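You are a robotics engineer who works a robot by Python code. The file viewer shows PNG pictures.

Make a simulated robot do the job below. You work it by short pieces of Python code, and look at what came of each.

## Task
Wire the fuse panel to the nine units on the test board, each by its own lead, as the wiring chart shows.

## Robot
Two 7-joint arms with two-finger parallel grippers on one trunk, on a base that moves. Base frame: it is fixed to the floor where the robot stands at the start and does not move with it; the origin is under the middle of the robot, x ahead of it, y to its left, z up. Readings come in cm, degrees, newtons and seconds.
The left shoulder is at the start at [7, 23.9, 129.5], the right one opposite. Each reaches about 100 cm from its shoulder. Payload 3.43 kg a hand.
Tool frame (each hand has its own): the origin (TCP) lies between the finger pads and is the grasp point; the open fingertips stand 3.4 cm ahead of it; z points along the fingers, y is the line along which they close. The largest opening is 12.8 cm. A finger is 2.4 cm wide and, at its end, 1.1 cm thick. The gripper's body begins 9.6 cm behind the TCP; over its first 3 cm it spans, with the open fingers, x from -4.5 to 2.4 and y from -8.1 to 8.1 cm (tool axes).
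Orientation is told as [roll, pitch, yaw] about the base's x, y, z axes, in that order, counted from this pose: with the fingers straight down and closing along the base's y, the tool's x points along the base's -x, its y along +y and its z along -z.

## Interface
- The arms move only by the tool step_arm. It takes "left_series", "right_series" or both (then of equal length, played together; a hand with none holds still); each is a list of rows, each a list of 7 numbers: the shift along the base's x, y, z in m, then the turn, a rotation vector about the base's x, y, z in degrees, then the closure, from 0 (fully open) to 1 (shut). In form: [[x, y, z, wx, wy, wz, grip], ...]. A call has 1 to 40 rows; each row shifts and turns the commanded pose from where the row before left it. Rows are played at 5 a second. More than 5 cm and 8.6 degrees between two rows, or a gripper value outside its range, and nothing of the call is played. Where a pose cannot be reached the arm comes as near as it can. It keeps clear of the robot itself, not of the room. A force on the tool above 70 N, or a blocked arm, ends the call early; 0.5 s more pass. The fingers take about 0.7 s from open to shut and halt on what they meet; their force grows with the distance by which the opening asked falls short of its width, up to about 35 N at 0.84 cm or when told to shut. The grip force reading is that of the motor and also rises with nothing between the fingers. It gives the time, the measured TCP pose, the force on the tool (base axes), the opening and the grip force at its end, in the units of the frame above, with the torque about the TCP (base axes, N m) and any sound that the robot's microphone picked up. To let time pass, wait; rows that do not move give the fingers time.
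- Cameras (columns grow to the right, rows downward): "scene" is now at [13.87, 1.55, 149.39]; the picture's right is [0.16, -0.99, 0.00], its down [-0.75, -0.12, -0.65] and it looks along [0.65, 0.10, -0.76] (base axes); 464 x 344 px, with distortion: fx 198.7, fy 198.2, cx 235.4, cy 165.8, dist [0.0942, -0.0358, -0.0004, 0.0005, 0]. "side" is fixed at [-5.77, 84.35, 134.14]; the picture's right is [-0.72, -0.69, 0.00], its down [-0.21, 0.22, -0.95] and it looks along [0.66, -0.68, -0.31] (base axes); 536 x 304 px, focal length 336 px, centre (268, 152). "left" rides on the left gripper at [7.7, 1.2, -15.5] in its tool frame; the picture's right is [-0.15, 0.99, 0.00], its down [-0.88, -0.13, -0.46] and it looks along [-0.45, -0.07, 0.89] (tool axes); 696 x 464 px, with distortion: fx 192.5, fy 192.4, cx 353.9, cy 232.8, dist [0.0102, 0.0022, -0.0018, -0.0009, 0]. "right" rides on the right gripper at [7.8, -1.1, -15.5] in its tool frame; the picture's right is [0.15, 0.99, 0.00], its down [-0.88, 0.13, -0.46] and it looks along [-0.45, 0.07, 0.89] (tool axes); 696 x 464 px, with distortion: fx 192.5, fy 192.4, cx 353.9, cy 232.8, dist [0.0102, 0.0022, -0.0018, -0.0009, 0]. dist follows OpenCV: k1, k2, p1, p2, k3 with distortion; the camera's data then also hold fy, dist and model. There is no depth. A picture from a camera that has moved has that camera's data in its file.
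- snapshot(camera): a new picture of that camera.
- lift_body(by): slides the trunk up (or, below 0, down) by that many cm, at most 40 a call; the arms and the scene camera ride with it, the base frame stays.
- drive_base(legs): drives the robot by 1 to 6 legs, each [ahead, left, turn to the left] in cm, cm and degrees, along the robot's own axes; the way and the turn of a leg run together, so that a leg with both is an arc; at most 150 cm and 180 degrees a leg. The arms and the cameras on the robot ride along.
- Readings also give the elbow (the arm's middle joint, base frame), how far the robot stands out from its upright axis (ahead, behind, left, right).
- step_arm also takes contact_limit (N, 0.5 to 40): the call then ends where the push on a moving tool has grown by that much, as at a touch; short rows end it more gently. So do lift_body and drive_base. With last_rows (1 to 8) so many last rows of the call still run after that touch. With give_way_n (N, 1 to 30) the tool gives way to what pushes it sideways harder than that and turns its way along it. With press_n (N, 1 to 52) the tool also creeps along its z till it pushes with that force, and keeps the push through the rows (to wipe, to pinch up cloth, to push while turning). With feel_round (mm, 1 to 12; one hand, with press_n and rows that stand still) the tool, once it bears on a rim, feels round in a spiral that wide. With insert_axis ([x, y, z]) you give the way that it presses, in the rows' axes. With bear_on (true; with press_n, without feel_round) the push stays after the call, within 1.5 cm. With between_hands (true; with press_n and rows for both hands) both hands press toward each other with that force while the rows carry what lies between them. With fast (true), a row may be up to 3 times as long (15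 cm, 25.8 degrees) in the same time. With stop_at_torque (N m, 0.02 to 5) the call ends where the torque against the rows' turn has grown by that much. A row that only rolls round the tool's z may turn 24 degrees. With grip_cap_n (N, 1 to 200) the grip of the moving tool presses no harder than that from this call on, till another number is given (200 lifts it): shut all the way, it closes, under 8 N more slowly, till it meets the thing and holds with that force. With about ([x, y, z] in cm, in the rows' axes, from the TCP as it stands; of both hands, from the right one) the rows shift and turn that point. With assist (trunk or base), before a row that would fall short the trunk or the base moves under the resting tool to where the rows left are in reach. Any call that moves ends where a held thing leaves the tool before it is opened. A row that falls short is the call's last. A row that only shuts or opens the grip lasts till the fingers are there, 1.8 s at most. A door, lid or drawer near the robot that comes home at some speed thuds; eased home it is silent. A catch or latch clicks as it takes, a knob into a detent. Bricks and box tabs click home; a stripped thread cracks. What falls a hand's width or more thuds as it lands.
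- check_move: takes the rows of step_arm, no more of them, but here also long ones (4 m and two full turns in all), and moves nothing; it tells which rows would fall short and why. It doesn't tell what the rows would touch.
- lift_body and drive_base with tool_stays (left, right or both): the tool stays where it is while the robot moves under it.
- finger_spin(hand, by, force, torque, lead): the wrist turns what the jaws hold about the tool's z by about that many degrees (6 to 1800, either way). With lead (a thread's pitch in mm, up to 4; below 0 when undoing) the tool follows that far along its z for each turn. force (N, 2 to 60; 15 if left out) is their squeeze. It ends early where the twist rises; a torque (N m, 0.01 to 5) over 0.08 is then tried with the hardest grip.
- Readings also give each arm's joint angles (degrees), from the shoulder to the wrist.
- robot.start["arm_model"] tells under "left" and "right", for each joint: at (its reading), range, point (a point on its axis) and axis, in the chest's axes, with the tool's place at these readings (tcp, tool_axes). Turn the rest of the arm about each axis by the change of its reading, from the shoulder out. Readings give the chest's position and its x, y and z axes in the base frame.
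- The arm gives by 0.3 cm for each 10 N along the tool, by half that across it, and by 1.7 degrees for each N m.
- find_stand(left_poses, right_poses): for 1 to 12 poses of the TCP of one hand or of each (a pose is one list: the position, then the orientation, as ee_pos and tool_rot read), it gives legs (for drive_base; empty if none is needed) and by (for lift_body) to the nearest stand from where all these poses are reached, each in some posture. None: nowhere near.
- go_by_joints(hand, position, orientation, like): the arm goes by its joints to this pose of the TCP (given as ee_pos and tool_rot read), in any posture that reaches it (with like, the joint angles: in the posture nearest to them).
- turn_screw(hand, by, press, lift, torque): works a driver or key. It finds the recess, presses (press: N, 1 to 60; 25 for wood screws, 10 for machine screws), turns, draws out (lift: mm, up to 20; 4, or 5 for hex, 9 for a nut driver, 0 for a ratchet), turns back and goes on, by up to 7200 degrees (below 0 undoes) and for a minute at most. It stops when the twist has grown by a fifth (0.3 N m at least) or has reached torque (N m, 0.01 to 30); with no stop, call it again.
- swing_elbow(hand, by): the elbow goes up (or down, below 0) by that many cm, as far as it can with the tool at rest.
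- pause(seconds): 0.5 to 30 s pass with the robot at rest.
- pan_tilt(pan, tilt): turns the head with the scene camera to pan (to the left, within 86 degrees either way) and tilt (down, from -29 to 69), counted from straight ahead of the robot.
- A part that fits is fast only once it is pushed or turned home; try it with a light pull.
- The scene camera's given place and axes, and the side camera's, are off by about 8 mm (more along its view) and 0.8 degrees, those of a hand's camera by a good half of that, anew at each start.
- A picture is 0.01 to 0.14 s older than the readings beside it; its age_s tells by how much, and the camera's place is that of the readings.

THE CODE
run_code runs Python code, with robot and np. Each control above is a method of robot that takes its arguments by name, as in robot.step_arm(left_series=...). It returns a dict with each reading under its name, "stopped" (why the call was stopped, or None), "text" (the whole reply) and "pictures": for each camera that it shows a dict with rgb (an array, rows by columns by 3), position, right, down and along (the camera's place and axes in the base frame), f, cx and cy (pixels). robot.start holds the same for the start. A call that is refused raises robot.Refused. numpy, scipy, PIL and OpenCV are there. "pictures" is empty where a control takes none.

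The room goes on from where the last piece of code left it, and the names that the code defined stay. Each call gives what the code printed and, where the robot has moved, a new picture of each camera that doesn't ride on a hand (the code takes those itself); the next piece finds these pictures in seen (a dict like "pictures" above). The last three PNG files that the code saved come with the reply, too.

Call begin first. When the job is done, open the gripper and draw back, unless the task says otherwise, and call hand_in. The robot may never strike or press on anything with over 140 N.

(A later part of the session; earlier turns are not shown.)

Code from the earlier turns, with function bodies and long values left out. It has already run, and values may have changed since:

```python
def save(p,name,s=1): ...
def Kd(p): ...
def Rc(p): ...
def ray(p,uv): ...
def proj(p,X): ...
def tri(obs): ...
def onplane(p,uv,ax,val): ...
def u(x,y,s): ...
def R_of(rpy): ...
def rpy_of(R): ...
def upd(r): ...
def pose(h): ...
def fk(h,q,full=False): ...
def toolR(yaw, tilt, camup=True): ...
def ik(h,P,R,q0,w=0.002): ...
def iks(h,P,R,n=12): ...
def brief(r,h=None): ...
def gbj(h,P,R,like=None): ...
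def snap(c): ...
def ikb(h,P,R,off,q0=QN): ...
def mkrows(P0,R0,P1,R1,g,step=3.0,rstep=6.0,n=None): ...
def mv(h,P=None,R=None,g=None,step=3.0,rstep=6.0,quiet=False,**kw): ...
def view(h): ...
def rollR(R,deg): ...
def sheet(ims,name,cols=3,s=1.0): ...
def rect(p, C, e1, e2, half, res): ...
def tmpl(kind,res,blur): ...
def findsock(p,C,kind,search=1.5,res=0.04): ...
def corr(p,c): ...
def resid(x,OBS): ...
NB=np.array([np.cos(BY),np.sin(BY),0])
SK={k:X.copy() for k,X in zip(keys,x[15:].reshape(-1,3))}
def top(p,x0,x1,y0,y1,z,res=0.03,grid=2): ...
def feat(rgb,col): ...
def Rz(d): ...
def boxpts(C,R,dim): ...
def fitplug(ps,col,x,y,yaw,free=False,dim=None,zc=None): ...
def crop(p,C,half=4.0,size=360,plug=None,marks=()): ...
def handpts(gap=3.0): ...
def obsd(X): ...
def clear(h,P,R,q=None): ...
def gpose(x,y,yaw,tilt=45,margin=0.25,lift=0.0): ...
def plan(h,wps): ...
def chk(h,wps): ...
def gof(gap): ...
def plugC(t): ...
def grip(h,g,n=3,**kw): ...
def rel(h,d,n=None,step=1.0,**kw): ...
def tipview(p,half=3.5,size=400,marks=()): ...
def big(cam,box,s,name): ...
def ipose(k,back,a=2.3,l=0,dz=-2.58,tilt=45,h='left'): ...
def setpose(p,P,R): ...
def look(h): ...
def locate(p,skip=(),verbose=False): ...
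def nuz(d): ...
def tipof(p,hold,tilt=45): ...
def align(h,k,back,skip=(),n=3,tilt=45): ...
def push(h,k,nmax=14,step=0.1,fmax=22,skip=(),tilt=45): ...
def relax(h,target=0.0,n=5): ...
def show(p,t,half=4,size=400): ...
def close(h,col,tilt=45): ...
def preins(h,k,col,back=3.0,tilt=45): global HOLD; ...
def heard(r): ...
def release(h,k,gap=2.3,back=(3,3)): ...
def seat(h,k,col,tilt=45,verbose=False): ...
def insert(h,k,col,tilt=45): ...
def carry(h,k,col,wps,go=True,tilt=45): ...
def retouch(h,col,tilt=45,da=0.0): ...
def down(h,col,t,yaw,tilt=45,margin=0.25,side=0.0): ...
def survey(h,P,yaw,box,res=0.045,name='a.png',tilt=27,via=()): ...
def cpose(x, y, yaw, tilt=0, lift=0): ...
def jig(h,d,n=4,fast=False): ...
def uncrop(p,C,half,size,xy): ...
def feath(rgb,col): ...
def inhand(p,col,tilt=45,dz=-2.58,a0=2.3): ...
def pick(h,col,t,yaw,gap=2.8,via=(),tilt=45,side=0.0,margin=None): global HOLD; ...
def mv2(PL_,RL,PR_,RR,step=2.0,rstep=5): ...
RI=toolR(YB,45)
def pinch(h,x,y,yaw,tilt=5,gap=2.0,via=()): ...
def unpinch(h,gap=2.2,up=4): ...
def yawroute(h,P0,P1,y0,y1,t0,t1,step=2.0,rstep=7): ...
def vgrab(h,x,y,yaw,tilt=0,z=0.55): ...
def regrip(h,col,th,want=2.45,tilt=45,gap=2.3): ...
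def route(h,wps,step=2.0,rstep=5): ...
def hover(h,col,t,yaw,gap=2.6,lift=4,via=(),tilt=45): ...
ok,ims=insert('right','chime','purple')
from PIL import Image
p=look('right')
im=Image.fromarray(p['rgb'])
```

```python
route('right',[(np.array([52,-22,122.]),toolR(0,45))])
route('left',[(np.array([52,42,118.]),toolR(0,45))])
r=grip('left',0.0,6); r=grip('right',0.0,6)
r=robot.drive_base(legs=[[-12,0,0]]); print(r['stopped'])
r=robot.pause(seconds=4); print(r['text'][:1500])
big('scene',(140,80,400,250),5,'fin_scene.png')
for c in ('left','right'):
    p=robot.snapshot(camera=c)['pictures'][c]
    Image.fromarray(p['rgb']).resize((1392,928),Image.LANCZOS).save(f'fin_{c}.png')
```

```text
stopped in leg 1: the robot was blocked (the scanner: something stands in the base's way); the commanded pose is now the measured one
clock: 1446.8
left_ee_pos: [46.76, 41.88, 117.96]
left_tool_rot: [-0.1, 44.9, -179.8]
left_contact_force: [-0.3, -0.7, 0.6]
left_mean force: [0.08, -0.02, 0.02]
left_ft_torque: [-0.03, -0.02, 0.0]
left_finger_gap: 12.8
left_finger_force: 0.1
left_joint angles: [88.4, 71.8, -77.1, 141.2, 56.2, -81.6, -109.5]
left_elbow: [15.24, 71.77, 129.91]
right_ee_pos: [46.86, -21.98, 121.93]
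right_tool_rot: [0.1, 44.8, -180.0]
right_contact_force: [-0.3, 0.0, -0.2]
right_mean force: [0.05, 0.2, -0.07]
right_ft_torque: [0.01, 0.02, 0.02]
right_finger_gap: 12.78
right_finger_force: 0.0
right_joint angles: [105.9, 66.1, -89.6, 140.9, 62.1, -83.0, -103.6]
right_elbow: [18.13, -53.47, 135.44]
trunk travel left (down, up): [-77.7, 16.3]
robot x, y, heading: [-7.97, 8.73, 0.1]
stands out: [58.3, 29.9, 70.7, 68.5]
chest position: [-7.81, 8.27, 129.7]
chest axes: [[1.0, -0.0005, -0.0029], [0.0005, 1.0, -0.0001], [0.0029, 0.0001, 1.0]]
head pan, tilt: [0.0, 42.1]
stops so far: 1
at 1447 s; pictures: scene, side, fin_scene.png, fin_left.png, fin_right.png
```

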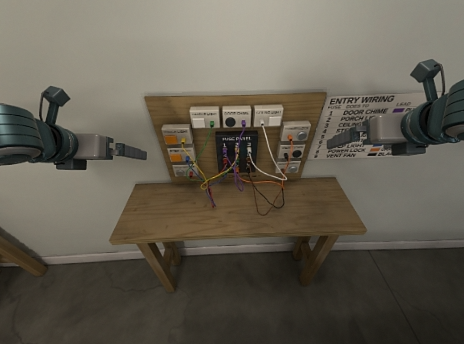

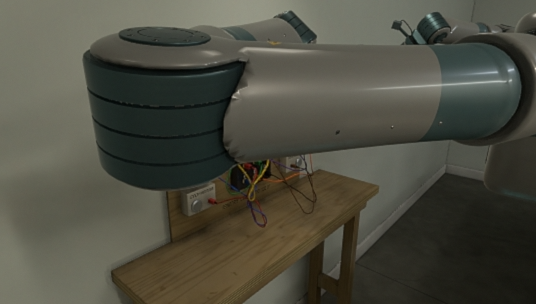

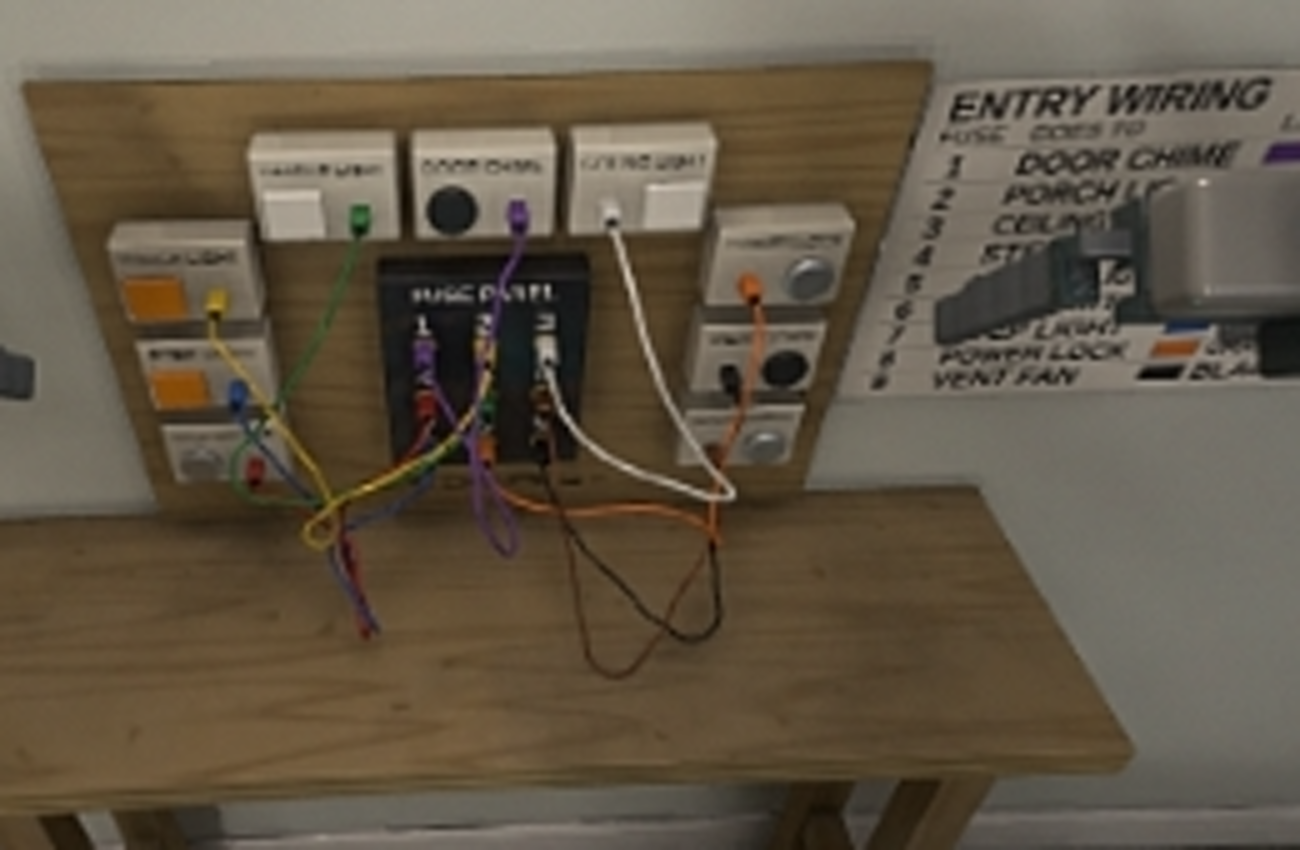

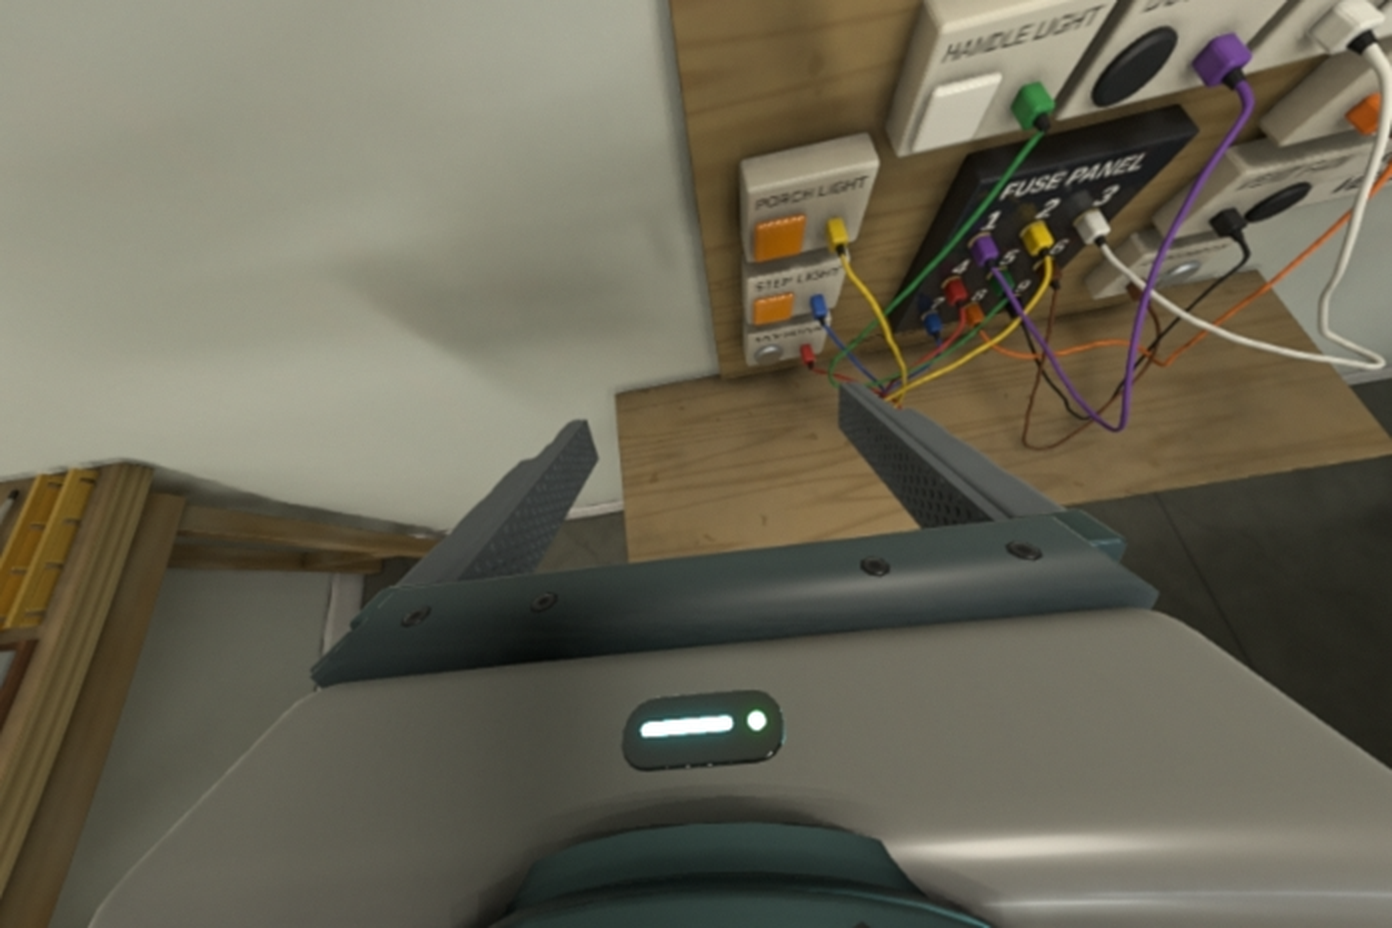

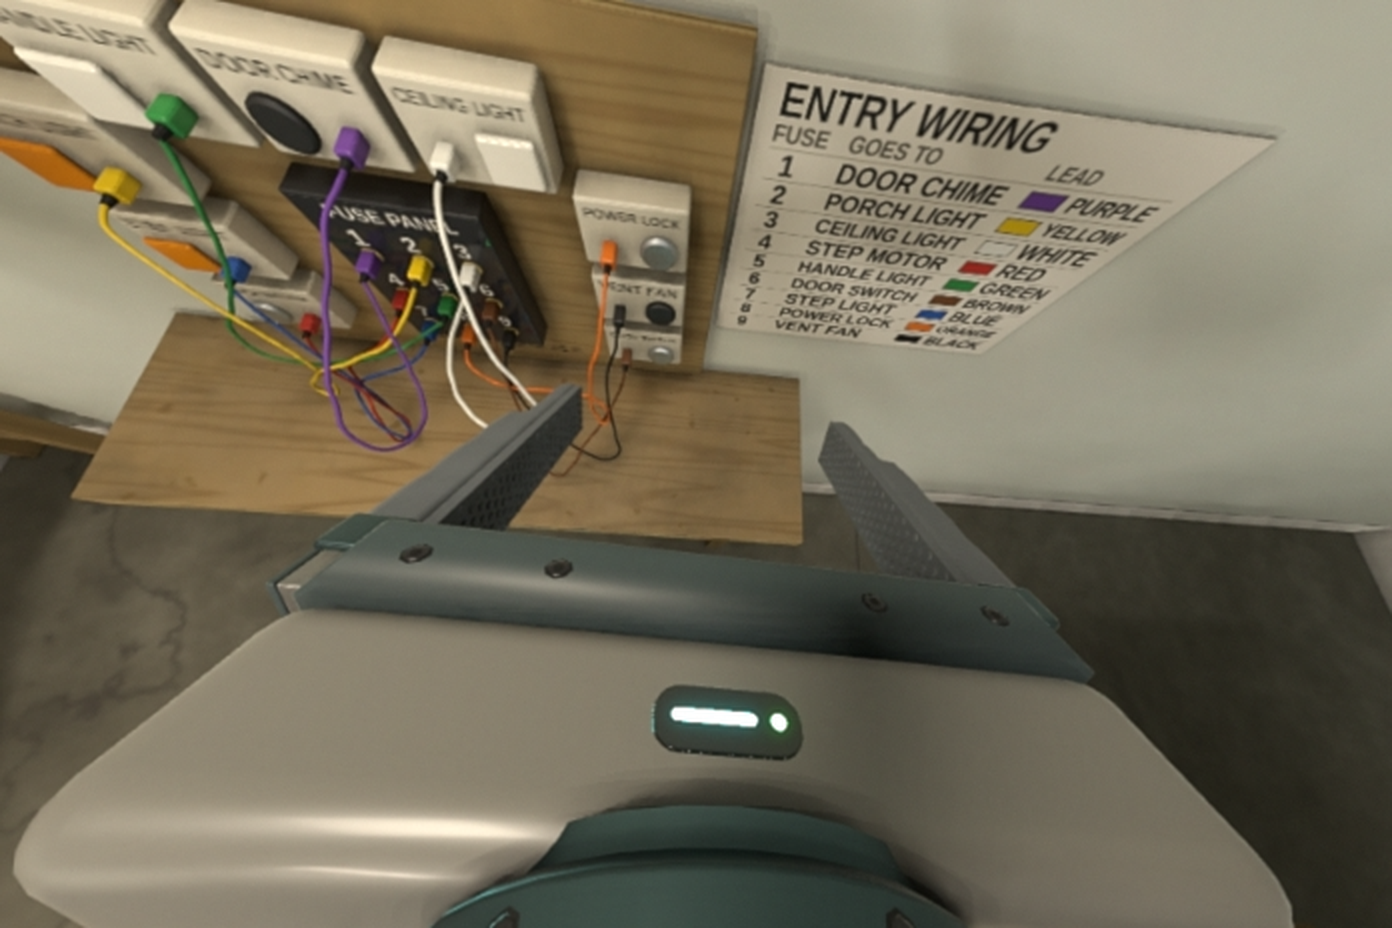

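```python
r=robot.drive_base(legs=[[3,0,0]]); print(r['text'][:1200])
ims=[]
for pan in (86,-86):
    robot.pan_tilt(pan=pan,tilt=55); ims.append(robot.snapshot(camera='scene')['pictures']['scene']['rgb'])
r=robot.pan_tilt(pan=0,tilt=42)
sheet(ims,'behind.png',2,1.5)
big('scene',(140,80,400,250),5,'fin_scene.png')
```

```text
clock: 1448.5
left_ee_pos: [49.65, 41.84, 118.12]
left_tool_rot: [-0.1, 45.0, -179.7]
left_contact_force: [-0.3, 0.3, 0.4]
left_ft_torque: [-0.01, -0.03, -0.05]
left_finger_gap: 12.8
left_finger_force: 0.0
left_joint angles: [88.4, 71.8, -77.1, 141.3, 56.2, -81.6, -109.5]
left_elbow: [18.24, 71.87, 130.12]
right_ee_pos: [49.68, -21.95, 121.93]
right_tool_rot: [0.1, 44.9, -180.0]
right_contact_force: [-0.2, -0.1, 1.2]
right_ft_torque: [0.01, 0.02, 0.02]
right_finger_gap: 12.78
right_finger_force: 0.0
right_joint angles: [105.9, 66.2, -89.5, 140.9, 62.2, -83.0, -103.5]
right_elbow: [21.14, -53.59, 135.18]
trunk travel left (down, up): [-77.8, 16.2]
robot x, y, heading: [-5.22, 8.39, -0.2]
stands out: [58.2, 29.9, 70.8, 68.5]
chest position: [-4.88, 8.38, 129.7]
chest axes: [[1.0, -0.0005, -0.0019], [0.0005, 1.0, -0.0001], [0.0019, 0.0001, 1.0]]
head pan, tilt: [0.0, 42.1]
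stops so far: 1
at 1455 s; pictures: scene, side, behind.png, fin_scene.png
```

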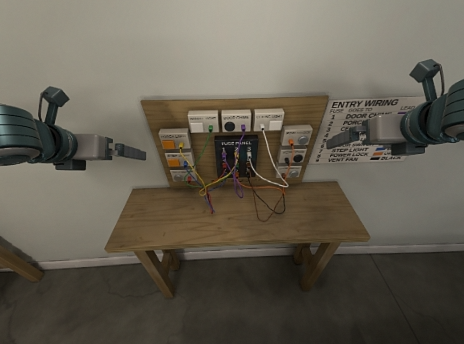

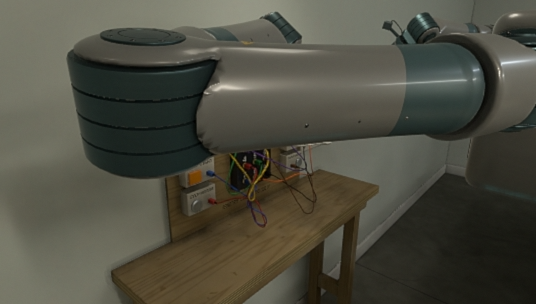

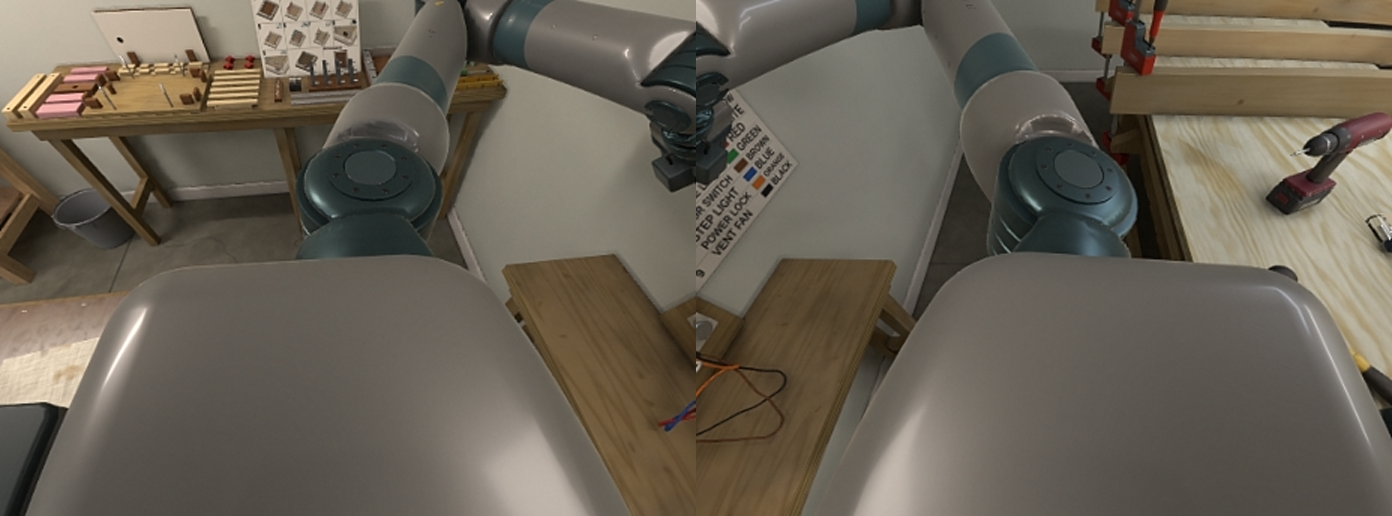

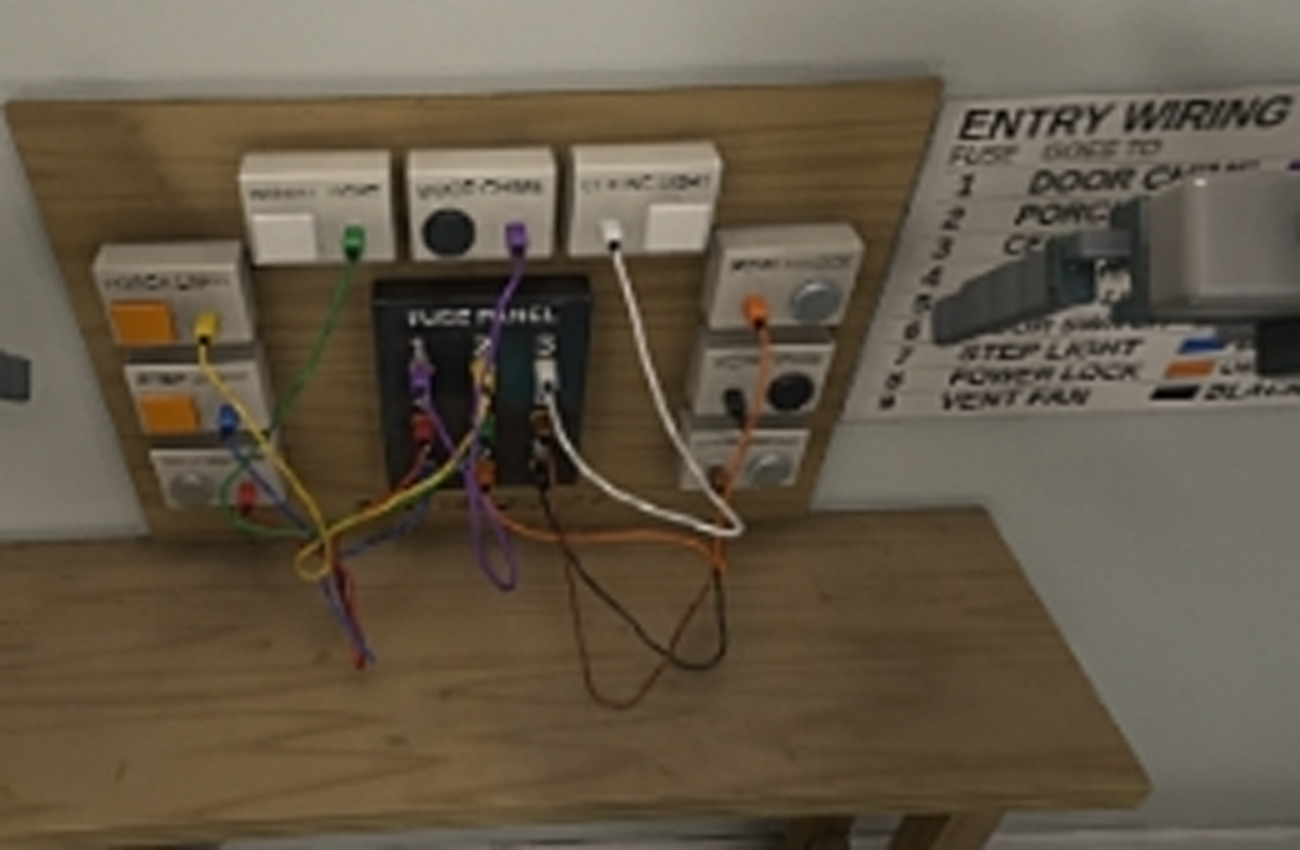

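Request:
hand_in()

```text
Handed in.
```

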